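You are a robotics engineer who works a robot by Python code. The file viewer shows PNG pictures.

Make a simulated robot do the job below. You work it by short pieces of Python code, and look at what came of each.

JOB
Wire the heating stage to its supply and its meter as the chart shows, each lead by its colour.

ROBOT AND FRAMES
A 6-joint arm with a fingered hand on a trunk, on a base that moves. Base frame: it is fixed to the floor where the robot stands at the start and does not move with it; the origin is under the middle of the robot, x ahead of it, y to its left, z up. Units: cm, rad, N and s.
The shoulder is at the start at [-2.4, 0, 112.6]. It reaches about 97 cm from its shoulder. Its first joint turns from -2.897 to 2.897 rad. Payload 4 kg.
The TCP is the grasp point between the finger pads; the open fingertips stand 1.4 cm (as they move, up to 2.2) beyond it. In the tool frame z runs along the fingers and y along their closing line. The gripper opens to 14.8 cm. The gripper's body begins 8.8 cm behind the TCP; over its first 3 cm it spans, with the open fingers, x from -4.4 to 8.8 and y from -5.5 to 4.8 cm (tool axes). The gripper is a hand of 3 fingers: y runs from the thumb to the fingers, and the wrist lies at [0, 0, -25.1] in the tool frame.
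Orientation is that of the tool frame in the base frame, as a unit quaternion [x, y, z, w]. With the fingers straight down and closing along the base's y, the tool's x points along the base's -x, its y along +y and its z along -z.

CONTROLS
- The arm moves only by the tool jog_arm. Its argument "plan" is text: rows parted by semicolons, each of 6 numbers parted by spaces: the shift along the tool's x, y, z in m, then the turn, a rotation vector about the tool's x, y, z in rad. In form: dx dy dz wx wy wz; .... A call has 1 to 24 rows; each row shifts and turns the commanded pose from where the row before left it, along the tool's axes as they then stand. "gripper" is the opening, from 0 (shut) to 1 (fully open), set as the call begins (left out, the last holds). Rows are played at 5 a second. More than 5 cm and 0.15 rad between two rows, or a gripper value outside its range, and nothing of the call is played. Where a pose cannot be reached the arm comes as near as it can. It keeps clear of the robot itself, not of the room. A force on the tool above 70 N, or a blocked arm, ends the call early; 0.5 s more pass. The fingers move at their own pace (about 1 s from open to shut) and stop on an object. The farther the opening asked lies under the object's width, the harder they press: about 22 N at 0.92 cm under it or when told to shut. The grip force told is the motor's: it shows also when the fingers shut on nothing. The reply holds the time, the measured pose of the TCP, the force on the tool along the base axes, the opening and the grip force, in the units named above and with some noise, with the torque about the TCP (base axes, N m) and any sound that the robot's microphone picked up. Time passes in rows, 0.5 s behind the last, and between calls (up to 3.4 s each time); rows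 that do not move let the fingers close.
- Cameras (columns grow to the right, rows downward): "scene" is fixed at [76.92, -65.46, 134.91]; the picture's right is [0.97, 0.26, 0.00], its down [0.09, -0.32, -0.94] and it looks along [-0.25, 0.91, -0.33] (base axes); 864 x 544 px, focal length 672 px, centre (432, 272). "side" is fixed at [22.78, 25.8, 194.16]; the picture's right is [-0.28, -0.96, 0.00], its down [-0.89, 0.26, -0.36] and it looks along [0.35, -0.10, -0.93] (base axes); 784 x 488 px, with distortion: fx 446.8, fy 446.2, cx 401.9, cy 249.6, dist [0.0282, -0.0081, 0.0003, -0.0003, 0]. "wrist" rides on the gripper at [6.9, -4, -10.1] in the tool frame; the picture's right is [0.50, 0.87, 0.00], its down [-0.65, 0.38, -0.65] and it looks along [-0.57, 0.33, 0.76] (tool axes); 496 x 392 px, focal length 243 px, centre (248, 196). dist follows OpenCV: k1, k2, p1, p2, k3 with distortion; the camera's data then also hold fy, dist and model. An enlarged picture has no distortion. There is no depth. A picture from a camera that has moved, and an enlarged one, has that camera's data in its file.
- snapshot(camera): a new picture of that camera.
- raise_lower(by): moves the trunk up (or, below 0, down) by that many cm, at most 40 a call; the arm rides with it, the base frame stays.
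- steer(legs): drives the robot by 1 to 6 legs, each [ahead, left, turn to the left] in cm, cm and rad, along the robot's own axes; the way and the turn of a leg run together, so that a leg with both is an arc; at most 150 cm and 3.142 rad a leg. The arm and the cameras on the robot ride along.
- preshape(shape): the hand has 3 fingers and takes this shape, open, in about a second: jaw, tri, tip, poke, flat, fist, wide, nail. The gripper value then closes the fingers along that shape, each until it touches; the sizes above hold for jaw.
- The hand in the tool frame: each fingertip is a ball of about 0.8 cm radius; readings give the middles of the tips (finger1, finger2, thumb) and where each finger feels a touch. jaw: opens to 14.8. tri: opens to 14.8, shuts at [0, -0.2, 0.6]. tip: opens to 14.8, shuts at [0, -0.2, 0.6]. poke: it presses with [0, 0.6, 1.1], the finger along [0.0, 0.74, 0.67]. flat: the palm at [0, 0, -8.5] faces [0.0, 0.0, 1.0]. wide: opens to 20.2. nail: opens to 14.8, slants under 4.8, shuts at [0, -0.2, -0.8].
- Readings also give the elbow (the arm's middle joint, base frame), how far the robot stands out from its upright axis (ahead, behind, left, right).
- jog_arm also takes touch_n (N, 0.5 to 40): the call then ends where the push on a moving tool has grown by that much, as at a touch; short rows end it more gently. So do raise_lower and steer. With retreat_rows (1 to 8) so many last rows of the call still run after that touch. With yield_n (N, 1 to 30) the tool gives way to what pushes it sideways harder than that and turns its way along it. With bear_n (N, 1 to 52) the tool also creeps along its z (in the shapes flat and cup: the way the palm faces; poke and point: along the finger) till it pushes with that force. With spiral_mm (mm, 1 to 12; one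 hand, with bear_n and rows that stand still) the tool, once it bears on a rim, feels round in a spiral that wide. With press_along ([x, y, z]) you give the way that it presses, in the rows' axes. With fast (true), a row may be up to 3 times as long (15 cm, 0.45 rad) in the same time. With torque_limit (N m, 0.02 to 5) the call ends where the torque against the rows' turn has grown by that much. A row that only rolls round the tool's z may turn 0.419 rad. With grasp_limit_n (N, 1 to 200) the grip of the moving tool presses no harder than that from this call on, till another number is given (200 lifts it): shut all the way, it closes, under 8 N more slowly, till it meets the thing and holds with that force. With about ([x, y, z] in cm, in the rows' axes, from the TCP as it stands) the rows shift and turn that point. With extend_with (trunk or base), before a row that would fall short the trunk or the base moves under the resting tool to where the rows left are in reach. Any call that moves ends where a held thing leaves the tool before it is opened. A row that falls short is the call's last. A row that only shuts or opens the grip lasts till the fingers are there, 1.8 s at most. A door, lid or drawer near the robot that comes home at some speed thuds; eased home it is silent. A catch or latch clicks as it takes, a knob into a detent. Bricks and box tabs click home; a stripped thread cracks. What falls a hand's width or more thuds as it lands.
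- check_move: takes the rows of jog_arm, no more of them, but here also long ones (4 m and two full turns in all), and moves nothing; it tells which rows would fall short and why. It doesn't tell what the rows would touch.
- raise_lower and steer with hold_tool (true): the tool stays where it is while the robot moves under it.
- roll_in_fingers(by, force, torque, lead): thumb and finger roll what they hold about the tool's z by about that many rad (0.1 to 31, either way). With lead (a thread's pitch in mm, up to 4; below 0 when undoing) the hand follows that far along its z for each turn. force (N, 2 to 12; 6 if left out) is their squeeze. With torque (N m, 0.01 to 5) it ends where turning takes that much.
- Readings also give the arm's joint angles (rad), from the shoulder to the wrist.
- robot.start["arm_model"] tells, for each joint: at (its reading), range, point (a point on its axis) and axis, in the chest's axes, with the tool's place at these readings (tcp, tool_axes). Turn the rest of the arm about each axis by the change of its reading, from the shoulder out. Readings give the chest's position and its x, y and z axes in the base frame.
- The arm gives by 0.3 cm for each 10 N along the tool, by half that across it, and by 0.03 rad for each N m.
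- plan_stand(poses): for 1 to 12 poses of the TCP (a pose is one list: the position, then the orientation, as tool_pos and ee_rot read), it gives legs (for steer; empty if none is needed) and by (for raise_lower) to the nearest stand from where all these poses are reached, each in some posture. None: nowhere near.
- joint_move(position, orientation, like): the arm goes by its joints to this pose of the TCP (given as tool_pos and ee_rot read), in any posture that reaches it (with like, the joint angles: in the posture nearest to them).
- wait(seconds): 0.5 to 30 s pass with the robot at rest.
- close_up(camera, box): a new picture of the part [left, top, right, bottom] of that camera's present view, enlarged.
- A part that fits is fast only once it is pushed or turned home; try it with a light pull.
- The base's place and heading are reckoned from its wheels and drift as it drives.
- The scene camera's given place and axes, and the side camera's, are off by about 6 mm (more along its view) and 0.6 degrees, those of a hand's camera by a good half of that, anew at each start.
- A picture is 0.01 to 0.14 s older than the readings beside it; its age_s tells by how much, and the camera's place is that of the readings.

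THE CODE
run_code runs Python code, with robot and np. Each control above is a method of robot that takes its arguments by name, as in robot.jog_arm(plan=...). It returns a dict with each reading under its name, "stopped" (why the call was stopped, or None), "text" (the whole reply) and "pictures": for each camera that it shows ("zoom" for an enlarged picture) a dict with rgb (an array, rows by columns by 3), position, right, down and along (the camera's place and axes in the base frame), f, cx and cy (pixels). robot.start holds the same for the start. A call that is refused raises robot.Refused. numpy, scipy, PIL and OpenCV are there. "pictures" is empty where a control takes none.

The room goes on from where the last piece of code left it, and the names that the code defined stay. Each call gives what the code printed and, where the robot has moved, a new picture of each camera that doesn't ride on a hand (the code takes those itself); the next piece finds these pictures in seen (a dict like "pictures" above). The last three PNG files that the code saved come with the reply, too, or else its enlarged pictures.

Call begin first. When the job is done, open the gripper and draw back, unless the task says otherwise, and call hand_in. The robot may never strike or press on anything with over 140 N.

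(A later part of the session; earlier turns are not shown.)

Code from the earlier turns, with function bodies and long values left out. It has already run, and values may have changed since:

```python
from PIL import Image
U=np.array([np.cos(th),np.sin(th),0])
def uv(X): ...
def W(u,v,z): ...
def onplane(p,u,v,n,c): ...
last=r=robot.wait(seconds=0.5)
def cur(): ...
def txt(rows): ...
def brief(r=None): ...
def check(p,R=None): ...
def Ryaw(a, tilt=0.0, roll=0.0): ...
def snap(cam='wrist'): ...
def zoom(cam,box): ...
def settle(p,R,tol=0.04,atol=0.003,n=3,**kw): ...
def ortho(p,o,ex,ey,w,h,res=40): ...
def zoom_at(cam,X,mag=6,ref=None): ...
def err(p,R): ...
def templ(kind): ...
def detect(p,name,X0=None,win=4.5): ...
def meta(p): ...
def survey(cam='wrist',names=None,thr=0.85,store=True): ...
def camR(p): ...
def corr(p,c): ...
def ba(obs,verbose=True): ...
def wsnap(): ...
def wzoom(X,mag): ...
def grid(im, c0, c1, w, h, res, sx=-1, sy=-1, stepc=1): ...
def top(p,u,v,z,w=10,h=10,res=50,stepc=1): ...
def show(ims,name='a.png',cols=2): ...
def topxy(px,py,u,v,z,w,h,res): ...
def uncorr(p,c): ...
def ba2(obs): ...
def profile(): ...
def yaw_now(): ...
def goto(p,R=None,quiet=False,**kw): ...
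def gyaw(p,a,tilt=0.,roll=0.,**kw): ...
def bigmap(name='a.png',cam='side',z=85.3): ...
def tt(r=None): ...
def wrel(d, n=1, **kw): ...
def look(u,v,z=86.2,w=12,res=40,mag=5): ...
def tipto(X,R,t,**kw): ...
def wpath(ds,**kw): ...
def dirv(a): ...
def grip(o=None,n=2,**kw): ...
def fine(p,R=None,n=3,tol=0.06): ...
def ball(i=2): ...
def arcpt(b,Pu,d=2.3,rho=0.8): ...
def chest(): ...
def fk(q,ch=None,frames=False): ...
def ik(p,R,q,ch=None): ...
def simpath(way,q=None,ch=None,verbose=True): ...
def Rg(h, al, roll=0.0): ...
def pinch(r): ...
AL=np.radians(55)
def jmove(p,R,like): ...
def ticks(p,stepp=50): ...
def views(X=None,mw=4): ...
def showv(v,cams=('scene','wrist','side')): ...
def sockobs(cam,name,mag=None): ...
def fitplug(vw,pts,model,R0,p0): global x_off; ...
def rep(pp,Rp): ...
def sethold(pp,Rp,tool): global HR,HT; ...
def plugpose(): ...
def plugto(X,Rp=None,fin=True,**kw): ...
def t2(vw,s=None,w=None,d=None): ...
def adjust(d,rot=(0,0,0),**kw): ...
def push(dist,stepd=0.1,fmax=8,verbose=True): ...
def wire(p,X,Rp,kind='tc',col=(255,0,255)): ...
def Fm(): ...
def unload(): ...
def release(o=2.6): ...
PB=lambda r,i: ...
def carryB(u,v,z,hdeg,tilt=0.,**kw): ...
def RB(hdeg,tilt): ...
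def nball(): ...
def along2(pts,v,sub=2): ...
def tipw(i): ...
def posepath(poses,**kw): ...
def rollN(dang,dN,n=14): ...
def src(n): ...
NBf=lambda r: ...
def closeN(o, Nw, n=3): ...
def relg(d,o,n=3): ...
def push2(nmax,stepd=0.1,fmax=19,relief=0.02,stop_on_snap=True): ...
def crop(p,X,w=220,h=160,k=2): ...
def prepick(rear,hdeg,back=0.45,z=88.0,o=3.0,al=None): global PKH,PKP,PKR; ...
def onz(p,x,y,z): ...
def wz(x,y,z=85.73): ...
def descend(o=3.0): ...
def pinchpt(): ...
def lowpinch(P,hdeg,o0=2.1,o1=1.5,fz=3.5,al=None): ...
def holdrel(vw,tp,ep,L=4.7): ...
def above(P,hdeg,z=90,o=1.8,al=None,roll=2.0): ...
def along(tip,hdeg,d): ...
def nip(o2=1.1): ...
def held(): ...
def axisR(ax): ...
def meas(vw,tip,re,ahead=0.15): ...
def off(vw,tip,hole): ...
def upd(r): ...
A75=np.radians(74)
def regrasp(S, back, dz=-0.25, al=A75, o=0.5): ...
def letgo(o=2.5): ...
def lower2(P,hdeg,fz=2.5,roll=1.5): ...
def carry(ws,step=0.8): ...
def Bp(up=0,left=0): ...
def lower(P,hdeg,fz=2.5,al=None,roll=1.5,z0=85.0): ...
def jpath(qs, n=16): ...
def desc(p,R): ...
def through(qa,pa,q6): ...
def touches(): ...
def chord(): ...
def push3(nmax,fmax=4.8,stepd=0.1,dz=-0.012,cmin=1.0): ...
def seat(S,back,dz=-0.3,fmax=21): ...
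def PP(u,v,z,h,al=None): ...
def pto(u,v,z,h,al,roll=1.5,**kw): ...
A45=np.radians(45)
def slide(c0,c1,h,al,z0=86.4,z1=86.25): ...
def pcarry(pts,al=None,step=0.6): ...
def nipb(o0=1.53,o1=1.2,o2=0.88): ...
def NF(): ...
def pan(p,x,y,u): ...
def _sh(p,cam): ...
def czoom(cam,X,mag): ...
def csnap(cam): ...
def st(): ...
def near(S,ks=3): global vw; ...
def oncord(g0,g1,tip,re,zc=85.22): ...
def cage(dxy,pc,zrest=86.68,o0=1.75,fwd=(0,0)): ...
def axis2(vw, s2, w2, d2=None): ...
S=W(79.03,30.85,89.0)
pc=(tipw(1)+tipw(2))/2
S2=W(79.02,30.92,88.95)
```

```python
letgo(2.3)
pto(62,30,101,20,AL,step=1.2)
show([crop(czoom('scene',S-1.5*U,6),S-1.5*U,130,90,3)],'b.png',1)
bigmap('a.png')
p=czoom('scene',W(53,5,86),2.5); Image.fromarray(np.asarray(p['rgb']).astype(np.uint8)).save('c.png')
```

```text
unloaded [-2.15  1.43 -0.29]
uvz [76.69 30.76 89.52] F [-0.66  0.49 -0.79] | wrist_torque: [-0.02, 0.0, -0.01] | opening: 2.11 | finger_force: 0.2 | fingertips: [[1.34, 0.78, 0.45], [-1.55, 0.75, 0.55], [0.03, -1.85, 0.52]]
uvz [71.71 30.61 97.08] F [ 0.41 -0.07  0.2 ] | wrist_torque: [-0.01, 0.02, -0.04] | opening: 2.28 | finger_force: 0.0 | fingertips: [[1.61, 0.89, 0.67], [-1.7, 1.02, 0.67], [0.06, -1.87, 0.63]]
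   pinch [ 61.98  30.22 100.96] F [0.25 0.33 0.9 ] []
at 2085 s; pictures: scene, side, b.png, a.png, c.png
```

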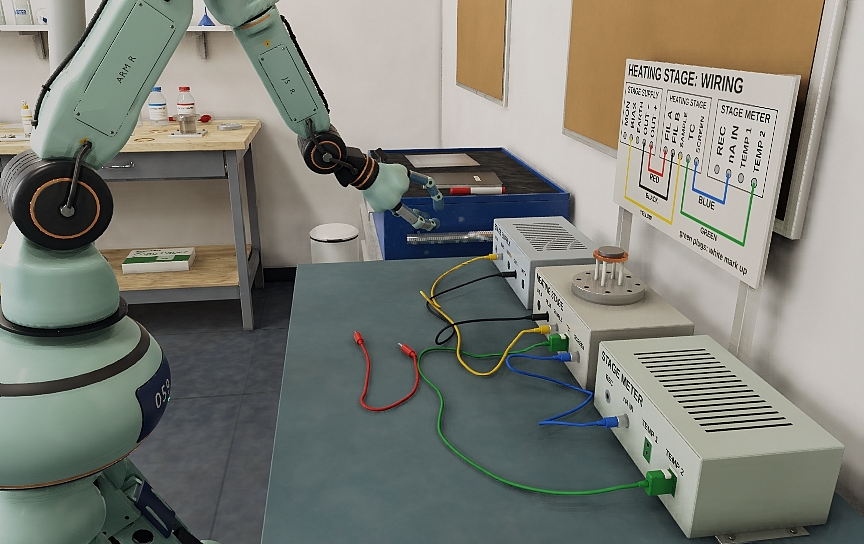

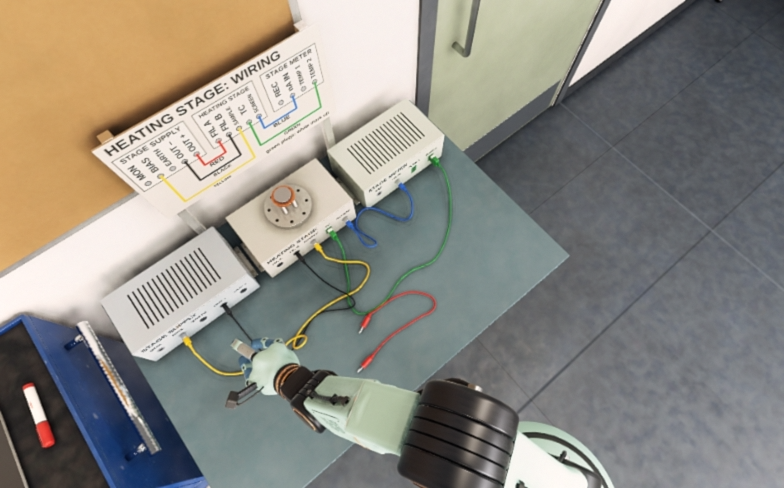

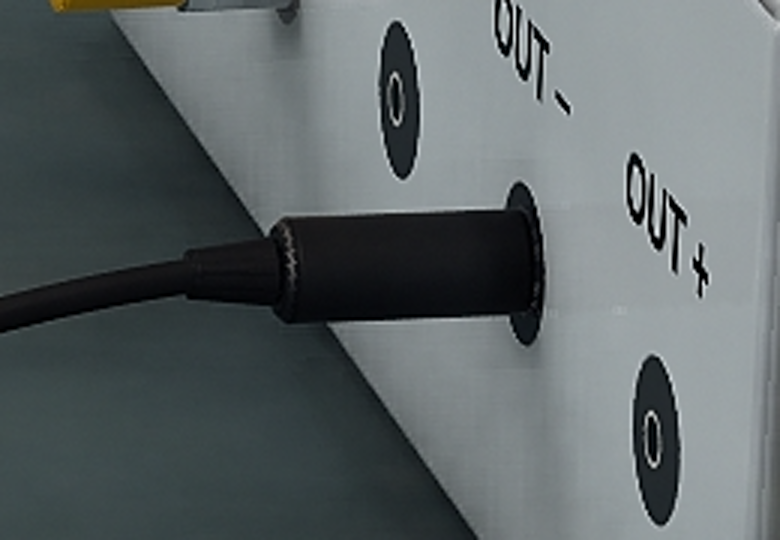

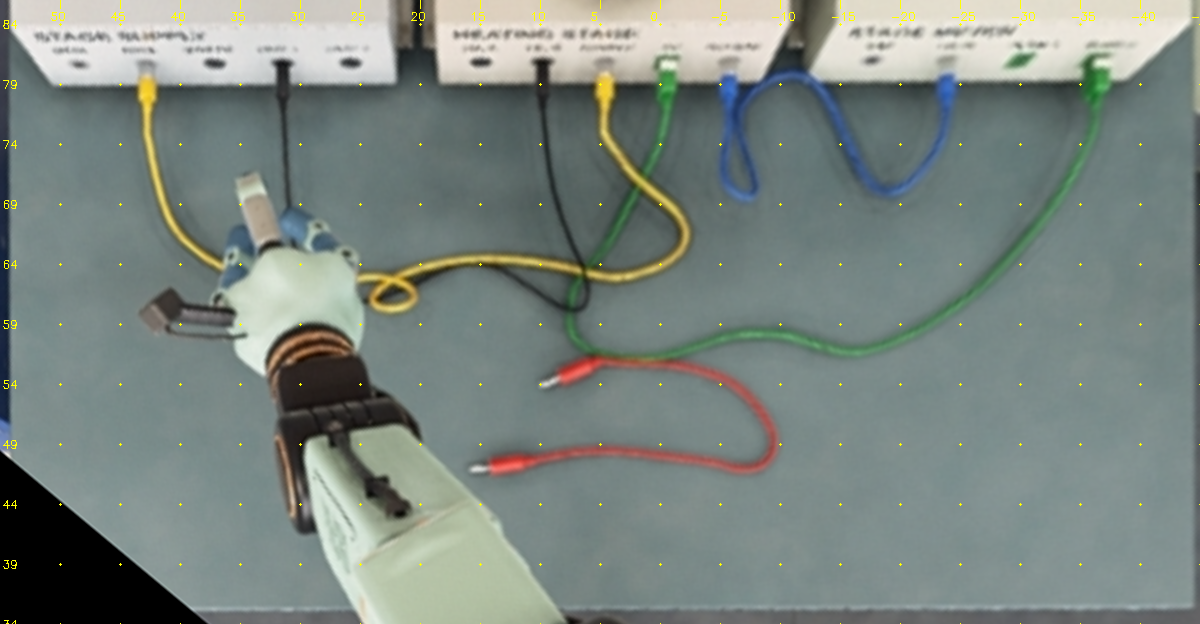

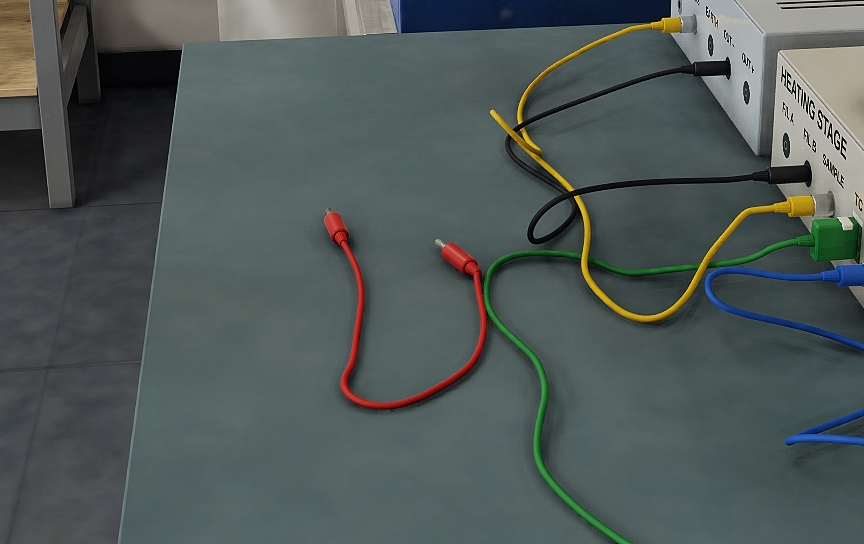

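```python
q,ok=simpath([PP(56,18,100,60,AL),PP(55,7,95,108,A45),PP(55,6.6,86.3,110,A45),PP(52.3,7,86.2,100,A45),PP(52.3,7,85.8,100,AL),PP(54,12,91,85,AL),PP(62,16,93,40,AL),PP(71,15,90.5,0,AL),PP(77,15,89,0,AL),PP(77,15,88.6,0,A75)])
print(ok)
grip(3.2,2); grip(2.1,3)
pto(56,18,100,60,AL,step=2.0); pto(55,7,95,108,A45,step=1.5,astep=0.1); pto(55,6.6,89.5,110,A45,step=0.8,touch_n=3)
vw=views(W(54.8,7,85.6),2.5); showv(vw)
```

```text
[ 56.01  18.01 101.03] q [ 0.06  0.35  2.24 -1.45 -0.84  1.57] maxstep 0.28 min|q6| 0.50 
[54.94  7.18 96.01] q [ 0.23  0.66  1.66 -2.43 -1.28  1.65] maxstep 0.14 min|q6| 0.88 
[54.93  6.78 87.31] q [ 0.23  0.84  1.61 -2.42 -1.19  1.54] maxstep 0.05 min|q6| 1.19 
[52.27  7.19 87.21] q [ 0.26  0.76  1.82 -2.28 -1.05  1.49] maxstep 0.11 min|q6| 1.05 
[52.3   7.01 86.83] q [ 0.31  0.87  1.74 -2.23 -1.22  1.42] maxstep 0.08 min|q6| 1.14 
[54.   12.01 92.03] q [ 0.24  0.68  1.96 -1.95 -1.09  1.47] maxstep 0.10 min|q6| 1.09 
[62.01 16.01 94.03] q [-0.    0.54  2.22 -0.86 -0.77  1.29] maxstep 0.15 min|q6| 0.77 
[71.01 15.   91.53] q [-0.28  0.68  2.01  0.4  -0.65  0.85] maxstep 0.17 min|q6| 0.65 
[77.01 15.   90.03] q [-0.25  0.78  1.79  0.42 -0.54  0.79] maxstep 0.08 min|q6| 0.54 
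[76.68 15.   89.58] q [-0.26  0.93  1.85  0.29 -1.06  0.94] maxstep 0.13 min|q6| 0.67 
True
   pinch [ 55.99  17.92 100.09] F [ 1.   -0.21  0.1 ] []
   pinch [55.05  6.91 94.92] F [ 0.83 -0.36 -0.4 ] []
   pinch [54.89  6.64 89.26] F [ 0.32 -0.03  0.5 ] []
at 2094 s; pictures: scene, side, a.png, b.png, c.png
```

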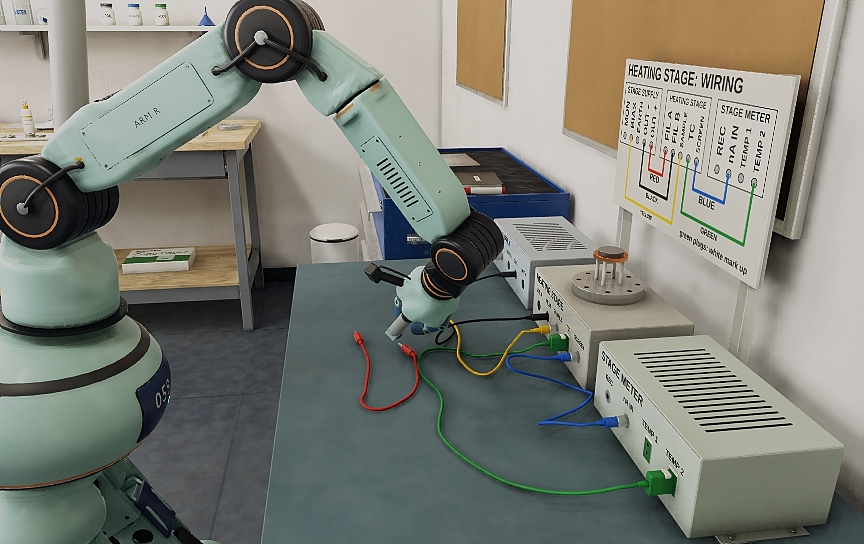

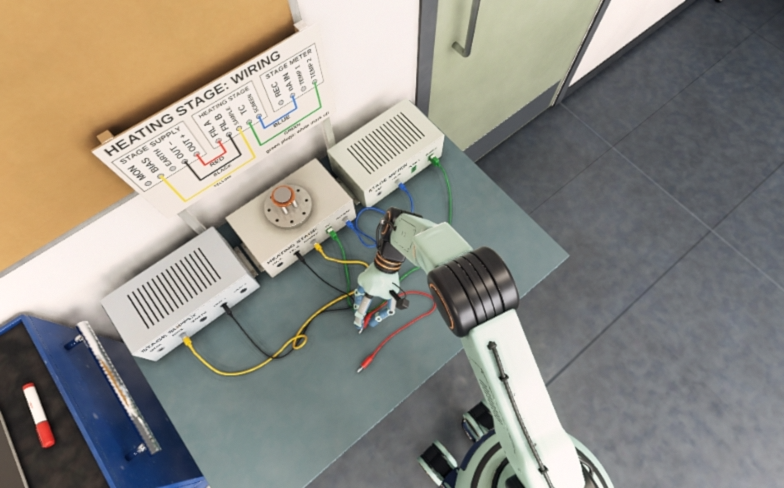

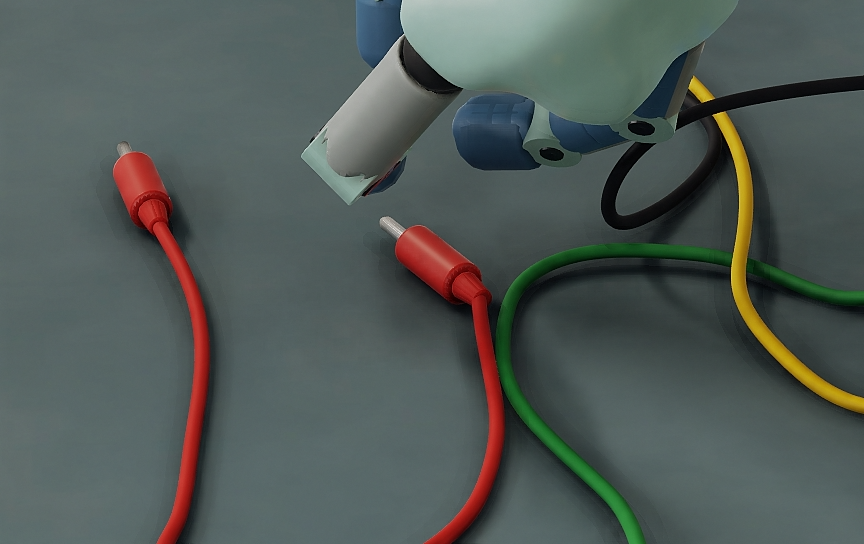

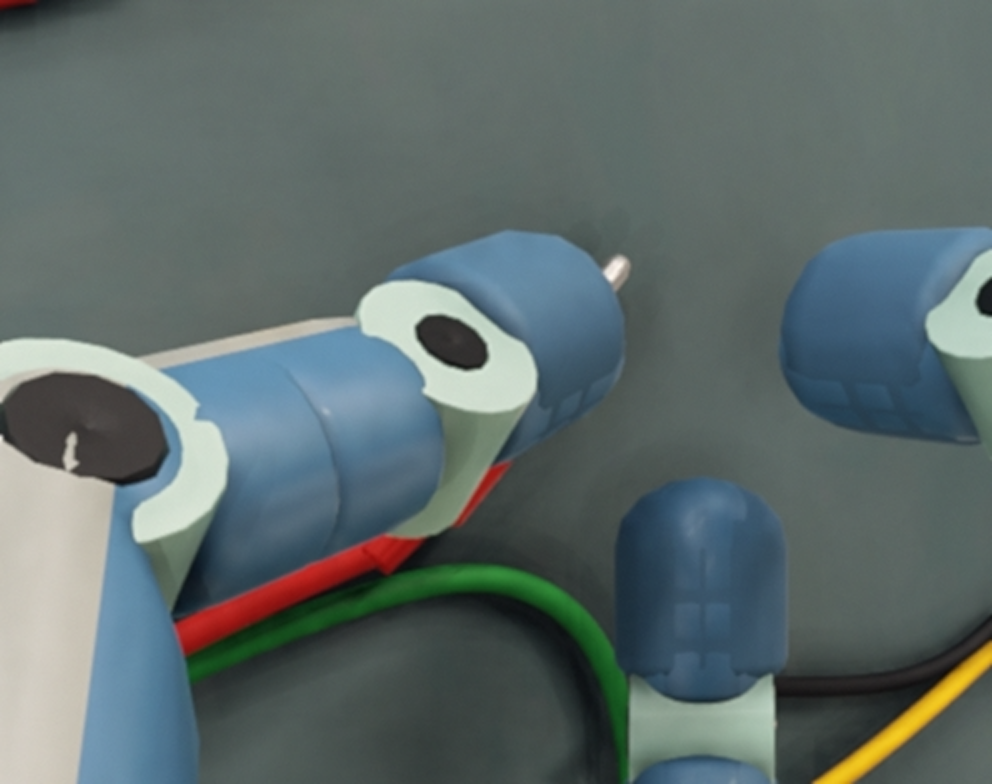

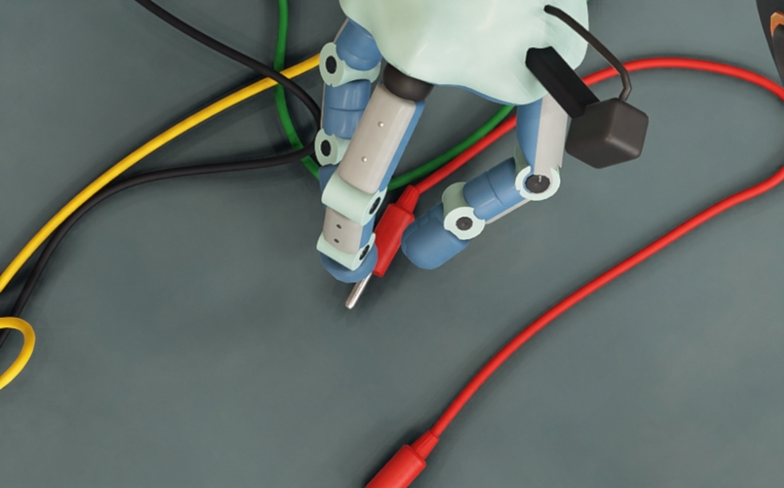

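```python
tp=wz(618,268,85.6); rp=wz(378,556,85.6); hd=float(np.degrees(np.arctan2(*(tp-rp)[[1,0]]))); print(tp,rp,np.linalg.norm(tp-rp),hd)
print('side',onz(vw['side'],349,305,85.6),onz(vw['side'],412,188,85.6),'scene',onz(vw['scene'],386,222,85.6),onz(vw['scene'],483,297,85.6))
print('green w',[wz(*g,85.22) for g in ((200,668),(350,598),(470,577),(560,608),(610,690))])
print('green s',[onz(vw['scene'],*g,85.22) for g in ((520,402),(504,350),(513,295),(550,263),(620,250),(700,255))])
print('green d',[onz(vw['side'],*g,85.22) for g in ((500,115),(440,163),(400,182),(312,170),(282,110),(282,20))])
for s_,d_ in (((607,205),(317,130)),((620,222),(312,150)),((640,148),(300,95))):
    t,e=t2(vw,s=s_,d=d_); print(uv(t),e)
print('L',onz(vw['side'],433,434,85.6),onz(vw['side'],600,285,85.22))
print([tipw(i) for i in range(3)])
```

```text
[53.96  9.45 85.6 ] [56.08  4.6  85.6 ] 5.29347544669566 113.62258284776577
side [53.9   9.87 85.6 ] [56.09  4.94 85.6 ] scene [53.86 10.23 85.6 ] [56.02  5.27 85.6 ]
green w [array([56.41,  2.08, 85.22]), array([56.57,  4.13, 85.22]), array([57.18,  5.8 , 85.22]), array([58.37,  6.93, 85.22]), array([60.09,  7.24, 85.22])]
green s [array([56.37,  0.03, 85.22]), array([56.3 ,  2.9 , 85.22]), array([56.91,  6.  , 85.22]), array([58.15,  7.75, 85.22]), array([60.16,  8.24, 85.22]), array([62.3 ,  7.6 , 85.22])]
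green d [array([56.3 ,  0.17, 85.22]), array([56.28,  3.36, 85.22]), array([56.69,  5.13, 85.22]), array([59.39,  7.63, 85.22]), array([62.22,  7.05, 85.22]), array([65.36,  4.7 , 85.22])]
[59.79  6.65 87.45] [0.21, 0.21]
[59.87  7.22 86.54] [0.16, 0.16]
[60.78  6.47 89.2 ] [0.32, 0.32]
L [47.71 10.41 85.6 ] [48.16  1.47 85.22]
[array([54.34,  8.47, 91.19]), array([56.43,  7.12, 89.26]), array([53.35,  6.15, 89.27])]
at 2094 s; pictures: none, as the robot has not moved
```

```python
slide((54.95,7.0),(52.0,7.0),106,A45,z0=86.45,z1=86.25); st()
vw=views(W(52.5,7,85.6),3); showv(vw)
```

```text
pinch [55.03  6.9  88.88] F [-0.64  1.04  0.6 ] []
   pinch [54.95  7.12 87.49] F [0.75 0.22 0.7 ] []
   pinch [54.85  6.97 86.54] F [-0.56 -0.3  -1.1 ] []
   pinch [52.15  7.07 86.26] F [-0.53 -0.21 -0.5 ] []
chord 0.00 NF 3.42 ff 0.1 f1 [1.56, 0.88, 0.54] []
at 2102 s; pictures: scene, side, a.png, b.png, c.png
```

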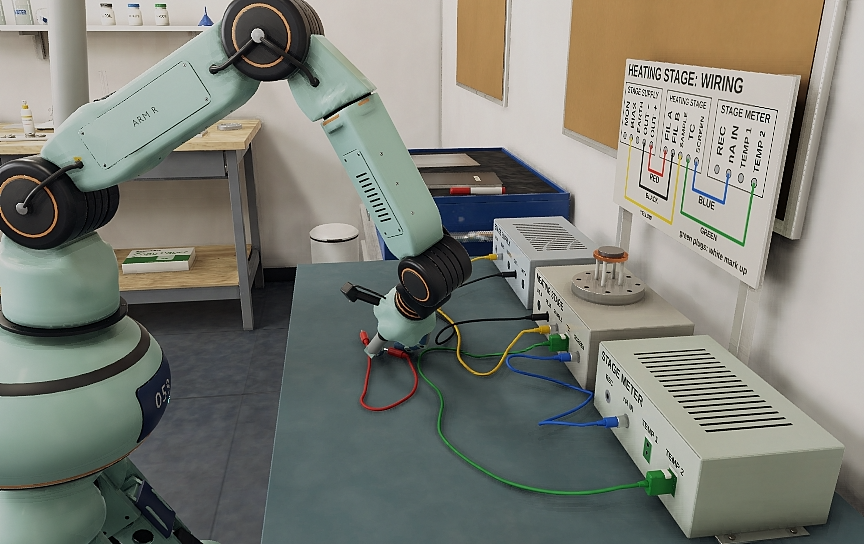

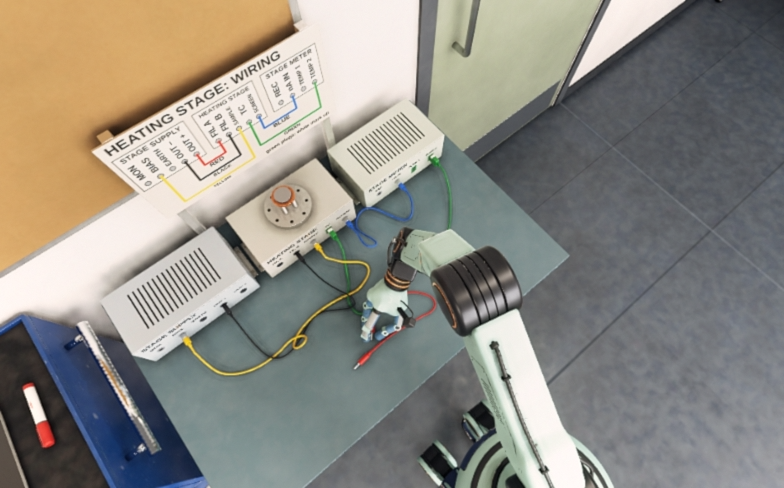

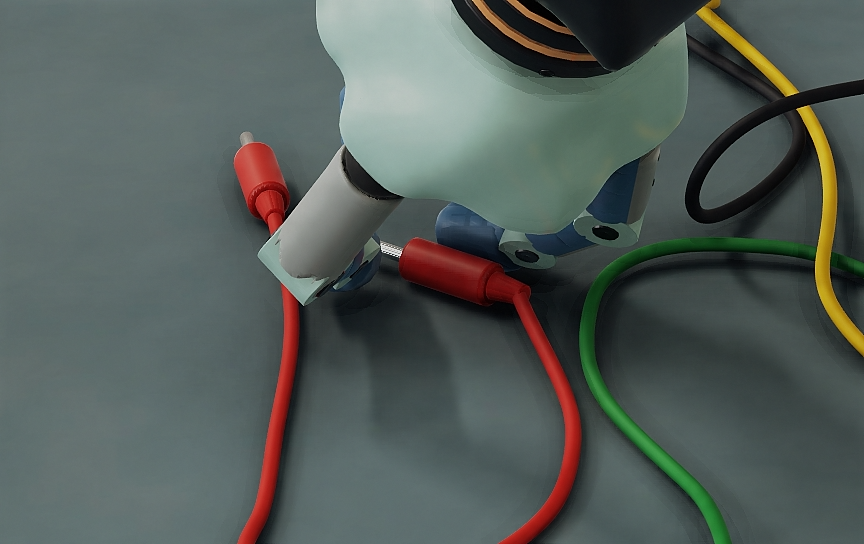

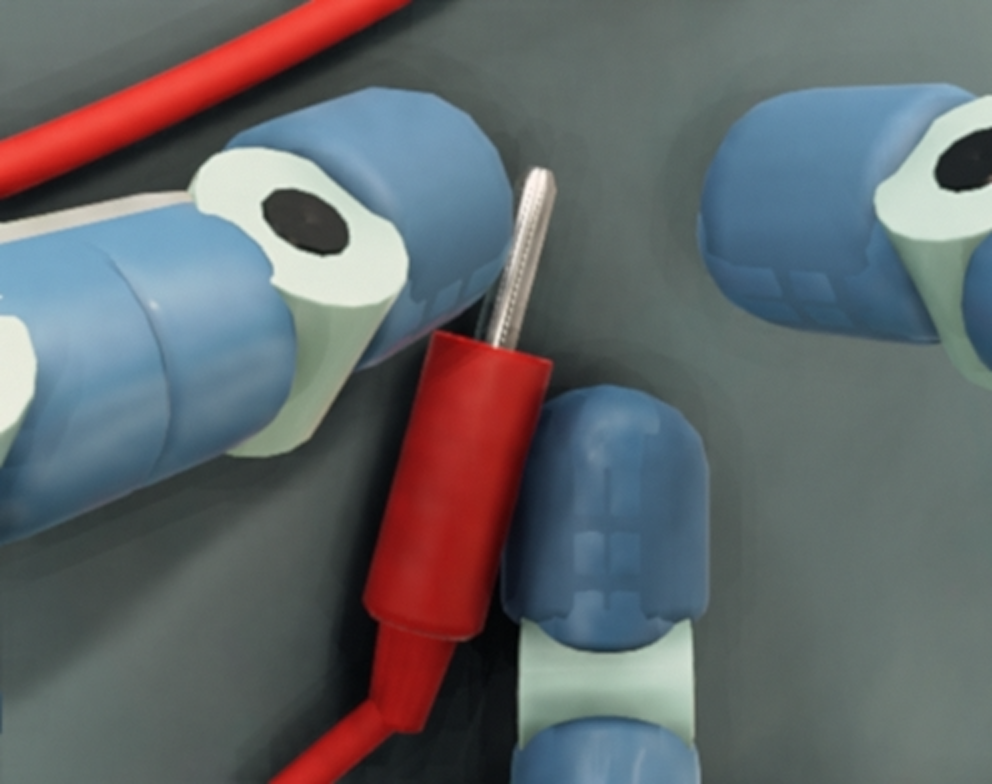

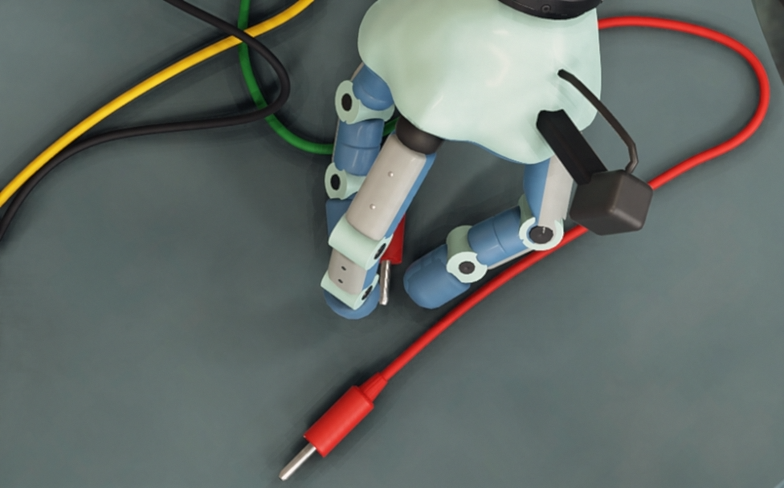

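```python
tp=wz(540,180,85.6); rp=wz(397,715,85.6); hd=float(np.degrees(np.arctan2(*(tp-rp)[[1,0]]))); print(tp,rp,np.linalg.norm(tp-rp),hd)
wrel((0.3,0.1,1.6),4)
P=along(tp,hd,4.2); print(P)
print(simpath([PP(P[0],P[1],88,120,A45),PP(P[0],P[1],86.3,120,A45)])[1])
pto(P[0],P[1],88.2,118,A45,step=0.5,astep=0.05,touch_n=3)
vw=views(W(52.5,7,85.6),3); showv(vw)
```

```text
[50.88  8.26 85.6 ] [54.8   4.68 85.6 ] 5.310069196140519 137.63598035478972
[53.98  5.43]
[53.89  5.6  89.01] q [ 0.22  0.84  1.54 -2.55 -1.3   1.5 ] maxstep 0.07 min|q6| 1.19 
[53.89  5.6  87.31] q [ 0.22  0.87  1.53 -2.55 -1.28  1.49] maxstep 0.02 min|q6| 1.28 
True
   pinch [53.93  5.33 88.23] F [-0.12 -0.28  0.2 ] []
at 2105 s; pictures: scene, side, a.png, b.png, c.png
```

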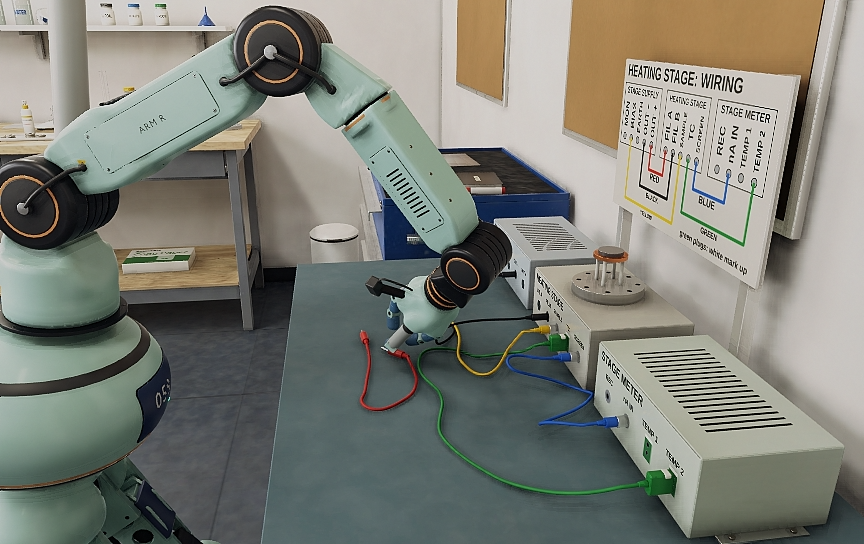

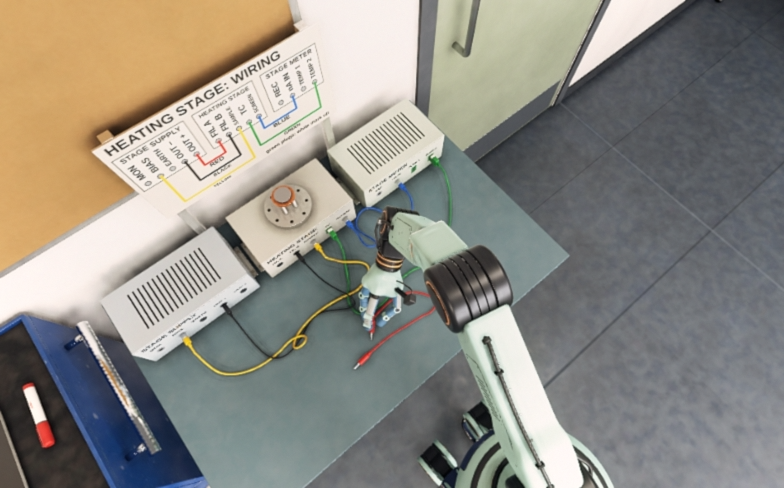

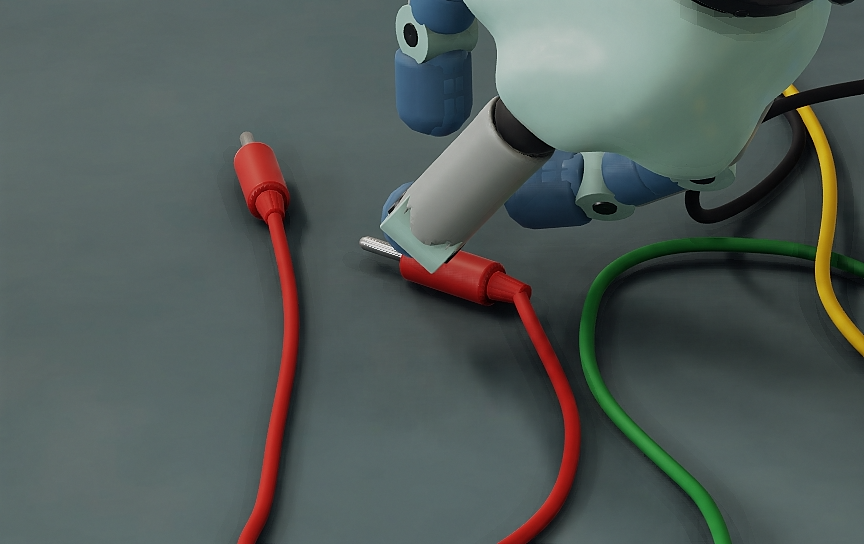

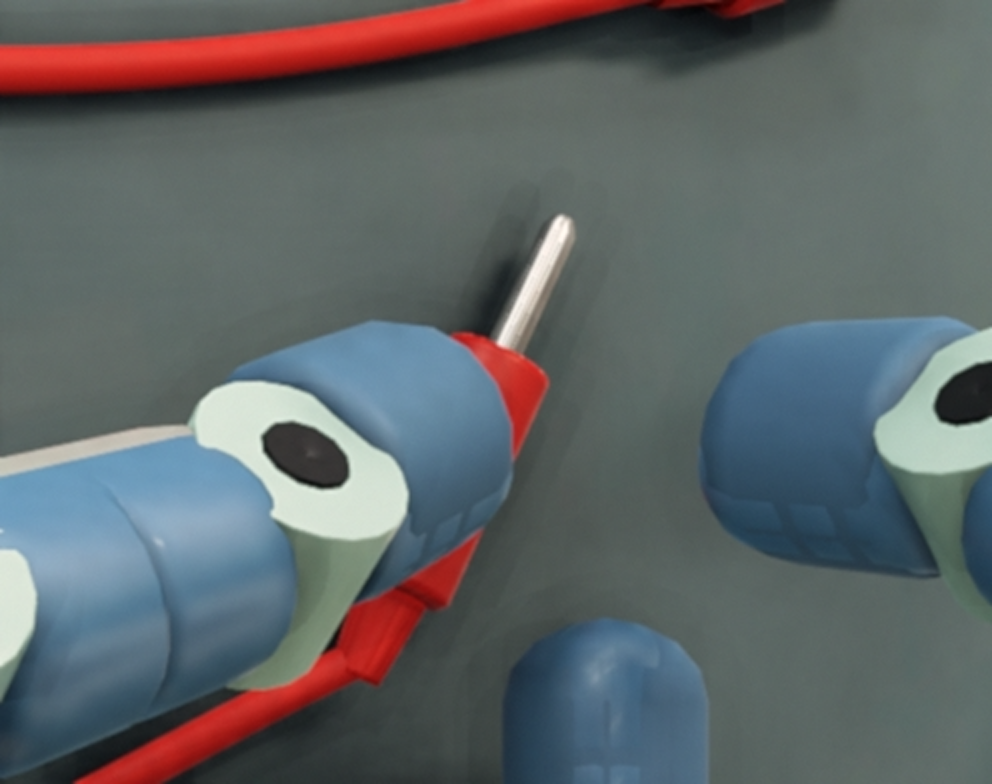

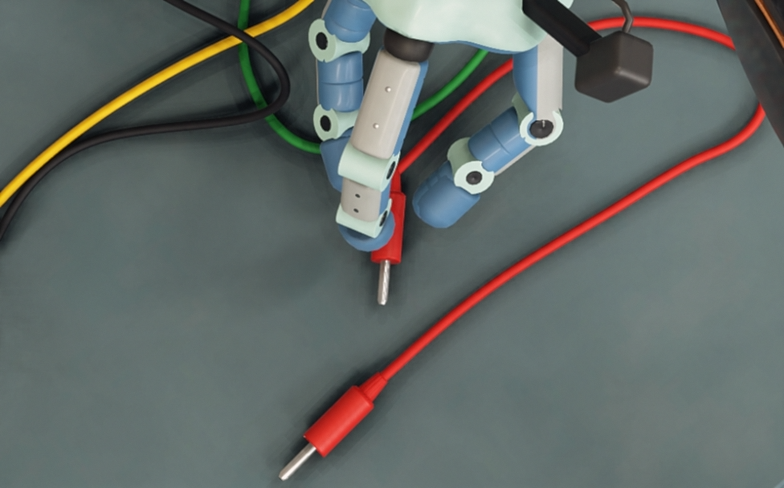

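```python
pto(53.95,5.45,86.35,118,A45,step=0.15,touch_n=3)
if not last['stopped']:
    pto(51.9,5.3,86.15,100,A45,step=0.2,astep=0.03,touch_n=4)
st()
vw=views(W(52,6.5,85.6),3); showv(vw)
```

```text
pinch [53.99  5.48 86.33] F [-1.12  0.7  -0.1 ] []
   pinch [51.94  5.4  86.33] F [-0.01  0.22  0.7 ] []
chord 0.00 NF 3.40 ff 0.1 f1 [1.56, 0.88, 0.54] []
at 2110 s; pictures: scene, side, a.png, b.png, c.png
```

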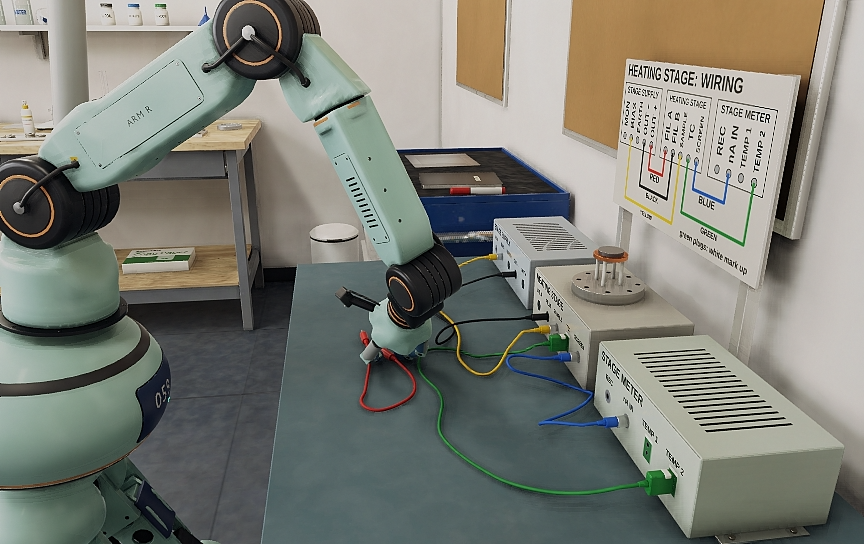

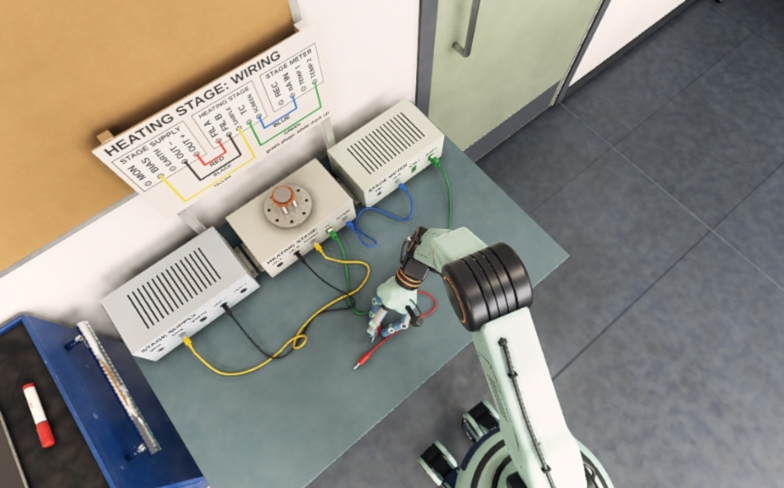

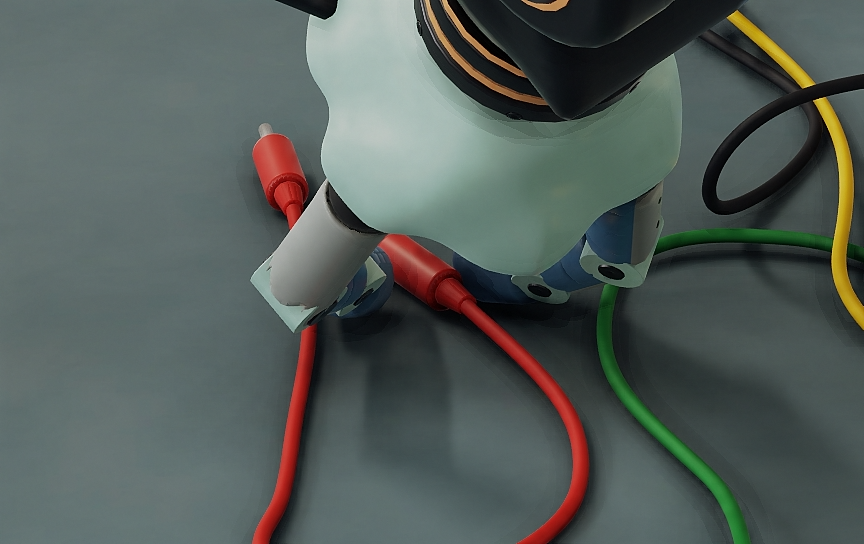

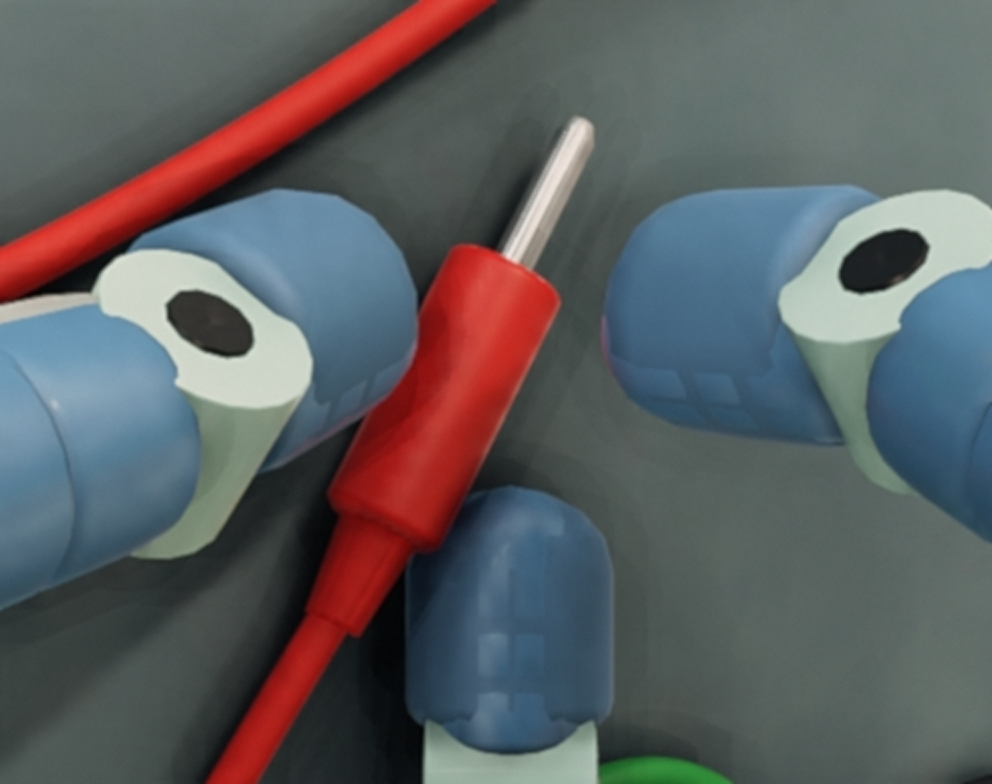

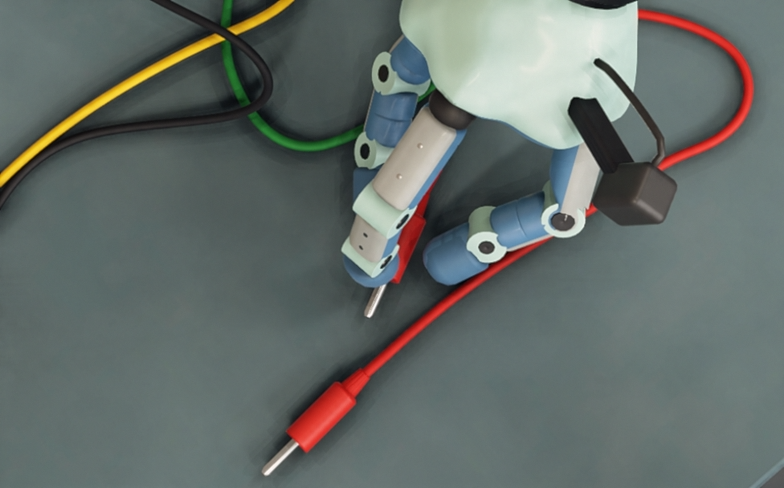

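```python
tp=wz(581,130,85.6); rp=wz(334,622,85.6); hd=float(np.degrees(np.arctan2(*(tp-rp)[[1,0]]))); P=along(tp,hd,3.55); print(tp,rp,np.linalg.norm(tp-rp),hd,P)
A48=np.radians(48)
pto(P[0],P[1],86.35,hd-2,A48,step=0.15,astep=0.03,touch_n=3)
grip(1.75,3); st()
pto(P[0],P[1],86.1,hd-2,A48,step=0.1,astep=0.03,touch_n=3)
for i in range(8):
    F=Fm(); z=(tipw(1)[2]+tipw(2)[2])/2; print(F,round(z,2),[l for l in last['text'].split('\n') if l.startswith('touch')])
    if F[2]>2.2 or z<85.72: break
    wrel((0,0,-0.1),2)
print([tipw(i) for i in range(3)])
vw=views(); showv(vw)
```

```text
[50.31  8.65 85.6 ] [52.8   3.85 85.6 ] 5.404681310709002 117.39979005395718 [51.94  5.5 ]
   pinch [51.8   5.45 86.18] F [ 0.14 -0.17 -0.3 ] []
chord 0.00 NF 2.63 ff 0.0 f1 [1.39, 0.74, 0.55] []
   pinch [52.17  5.49 85.93] F [-0.16 -0.37  0.  ] []
[ 0.06  0.22 -0.03] 85.97 []
[ 0.12 -0.18  0.21] 85.93 []
[-0.15 -0.28  2.92] 85.91 ['touch: [-, [-2.19, 0.87, 1.04], [-0.5, -1.74, 1.48]]']
[array([51.29,  7.17, 87.77]), array([53.32,  6.27, 85.9 ]), array([50.71,  4.99, 85.92])]
at 2118 s; pictures: scene, side, a.png, b.png, c.png
```

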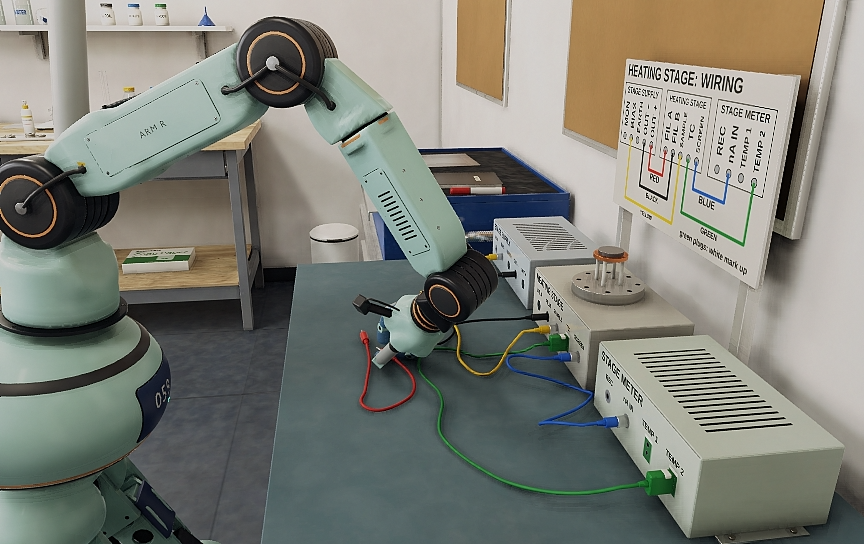

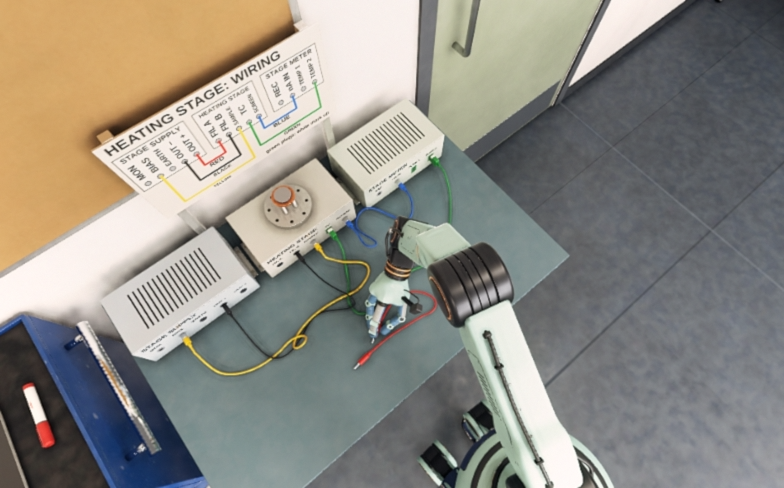

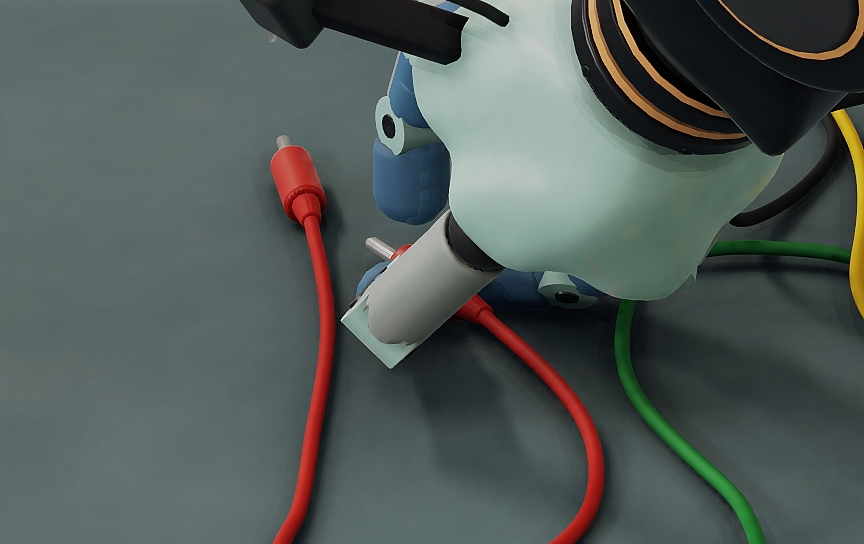

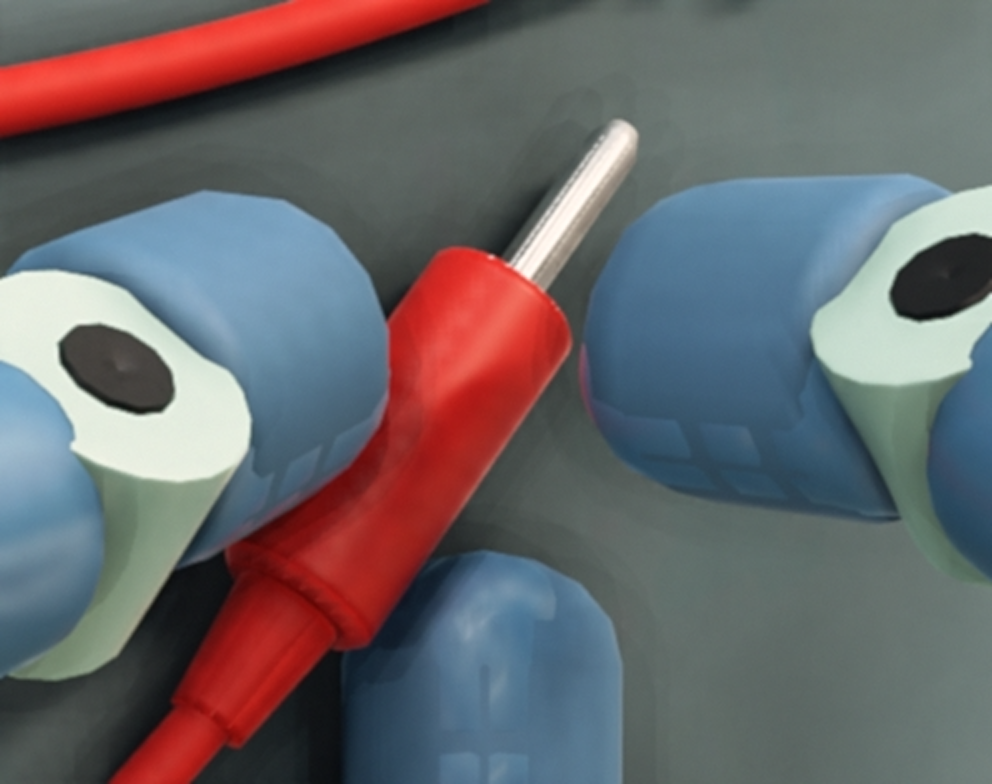

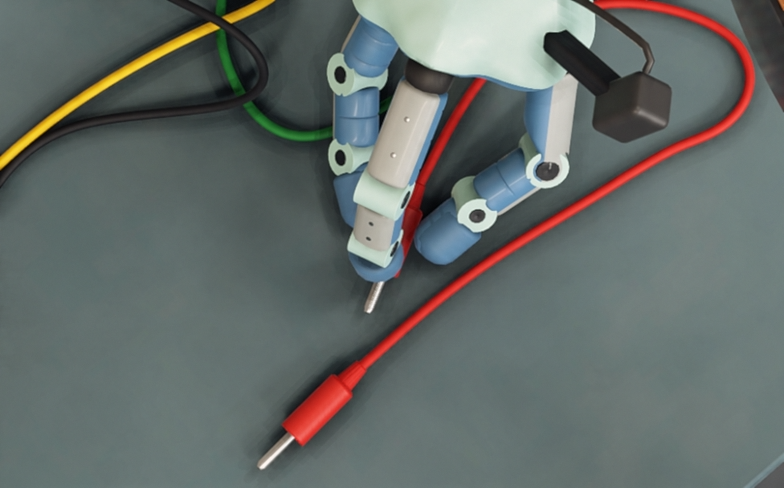

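```python
pc=(tipw(1)+tipw(2))/2
pto(P[0],P[1],pc[2]+0.08,hd-1,np.radians(53),step=0.1,astep=0.025,touch_n=3)
for i in range(8):
    F=Fm(); z=(tipw(1)[2]+tipw(2)[2])/2; print(F,round(z,2),[l for l in last['text'].split('\n') if l.startswith('touch')])
    if F[2]>2.4 or z<85.7: break
    wrel((0,0,-0.08),2)
relg((0,0,-0.16),1.24,3); st()
wrel((0,0,0.55),4); st()
grip(0.92,3); st()
vw=views(); showv(vw)
```

```text
pinch [51.86  5.13 85.85] F [ 0.42 -0.29  3.4 ] ['touch: [-, [-2.15, 0.7, 1.06], [-0.51, -1.81, 1.47]]']
[0.06 0.42 3.41] 85.86 ['touch: [-, [-2.29, 0.75, 1.1], [-0.53, -1.86, 1.46]]']
uvz [51.99  5.15 86.66] F [ 0.66 -0.5   1.7 ] | wrist_torque: [-0.02, -0.01, 0.01] | opening: 1.6 | finger_force: 4.2 | fingertips: [[0.75, 0.43, 0.28], [-1.01, 0.72, 0.43], [0.03, -1.3, 0.52]] | touch: [-, [-0.88, -0.01, 0.48], [-0.4, -0.95, 0.7]]
    [array([51.66,  5.82, 87.18]), array([52.97,  5.68, 85.97]), array([50.94,  4.66, 85.87])]
chord 1.08 NF 2.27 ff 4.2 f1 [0.75, 0.43, 0.28] ['touch: [-, [-0.88, -0.01, 0.48], [-0.4, -0.95, 0.7]]']
chord 1.05 NF 2.33 ff 3.4 f1 [0.75, 0.43, 0.28] ['touch: [-, [-0.95, -0.06, 0.62], [-0.31, -0.89, 0.66]]']
chord 1.00 NF 2.28 ff 4.5 f1 [0.62, 0.33, 0.26] ['touch: [-, [-0.85, 0.06, 0.65], [-0.53, -0.88, 0.76]]']
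at 2124 s; pictures: scene, side, a.png, b.png, c.png
```

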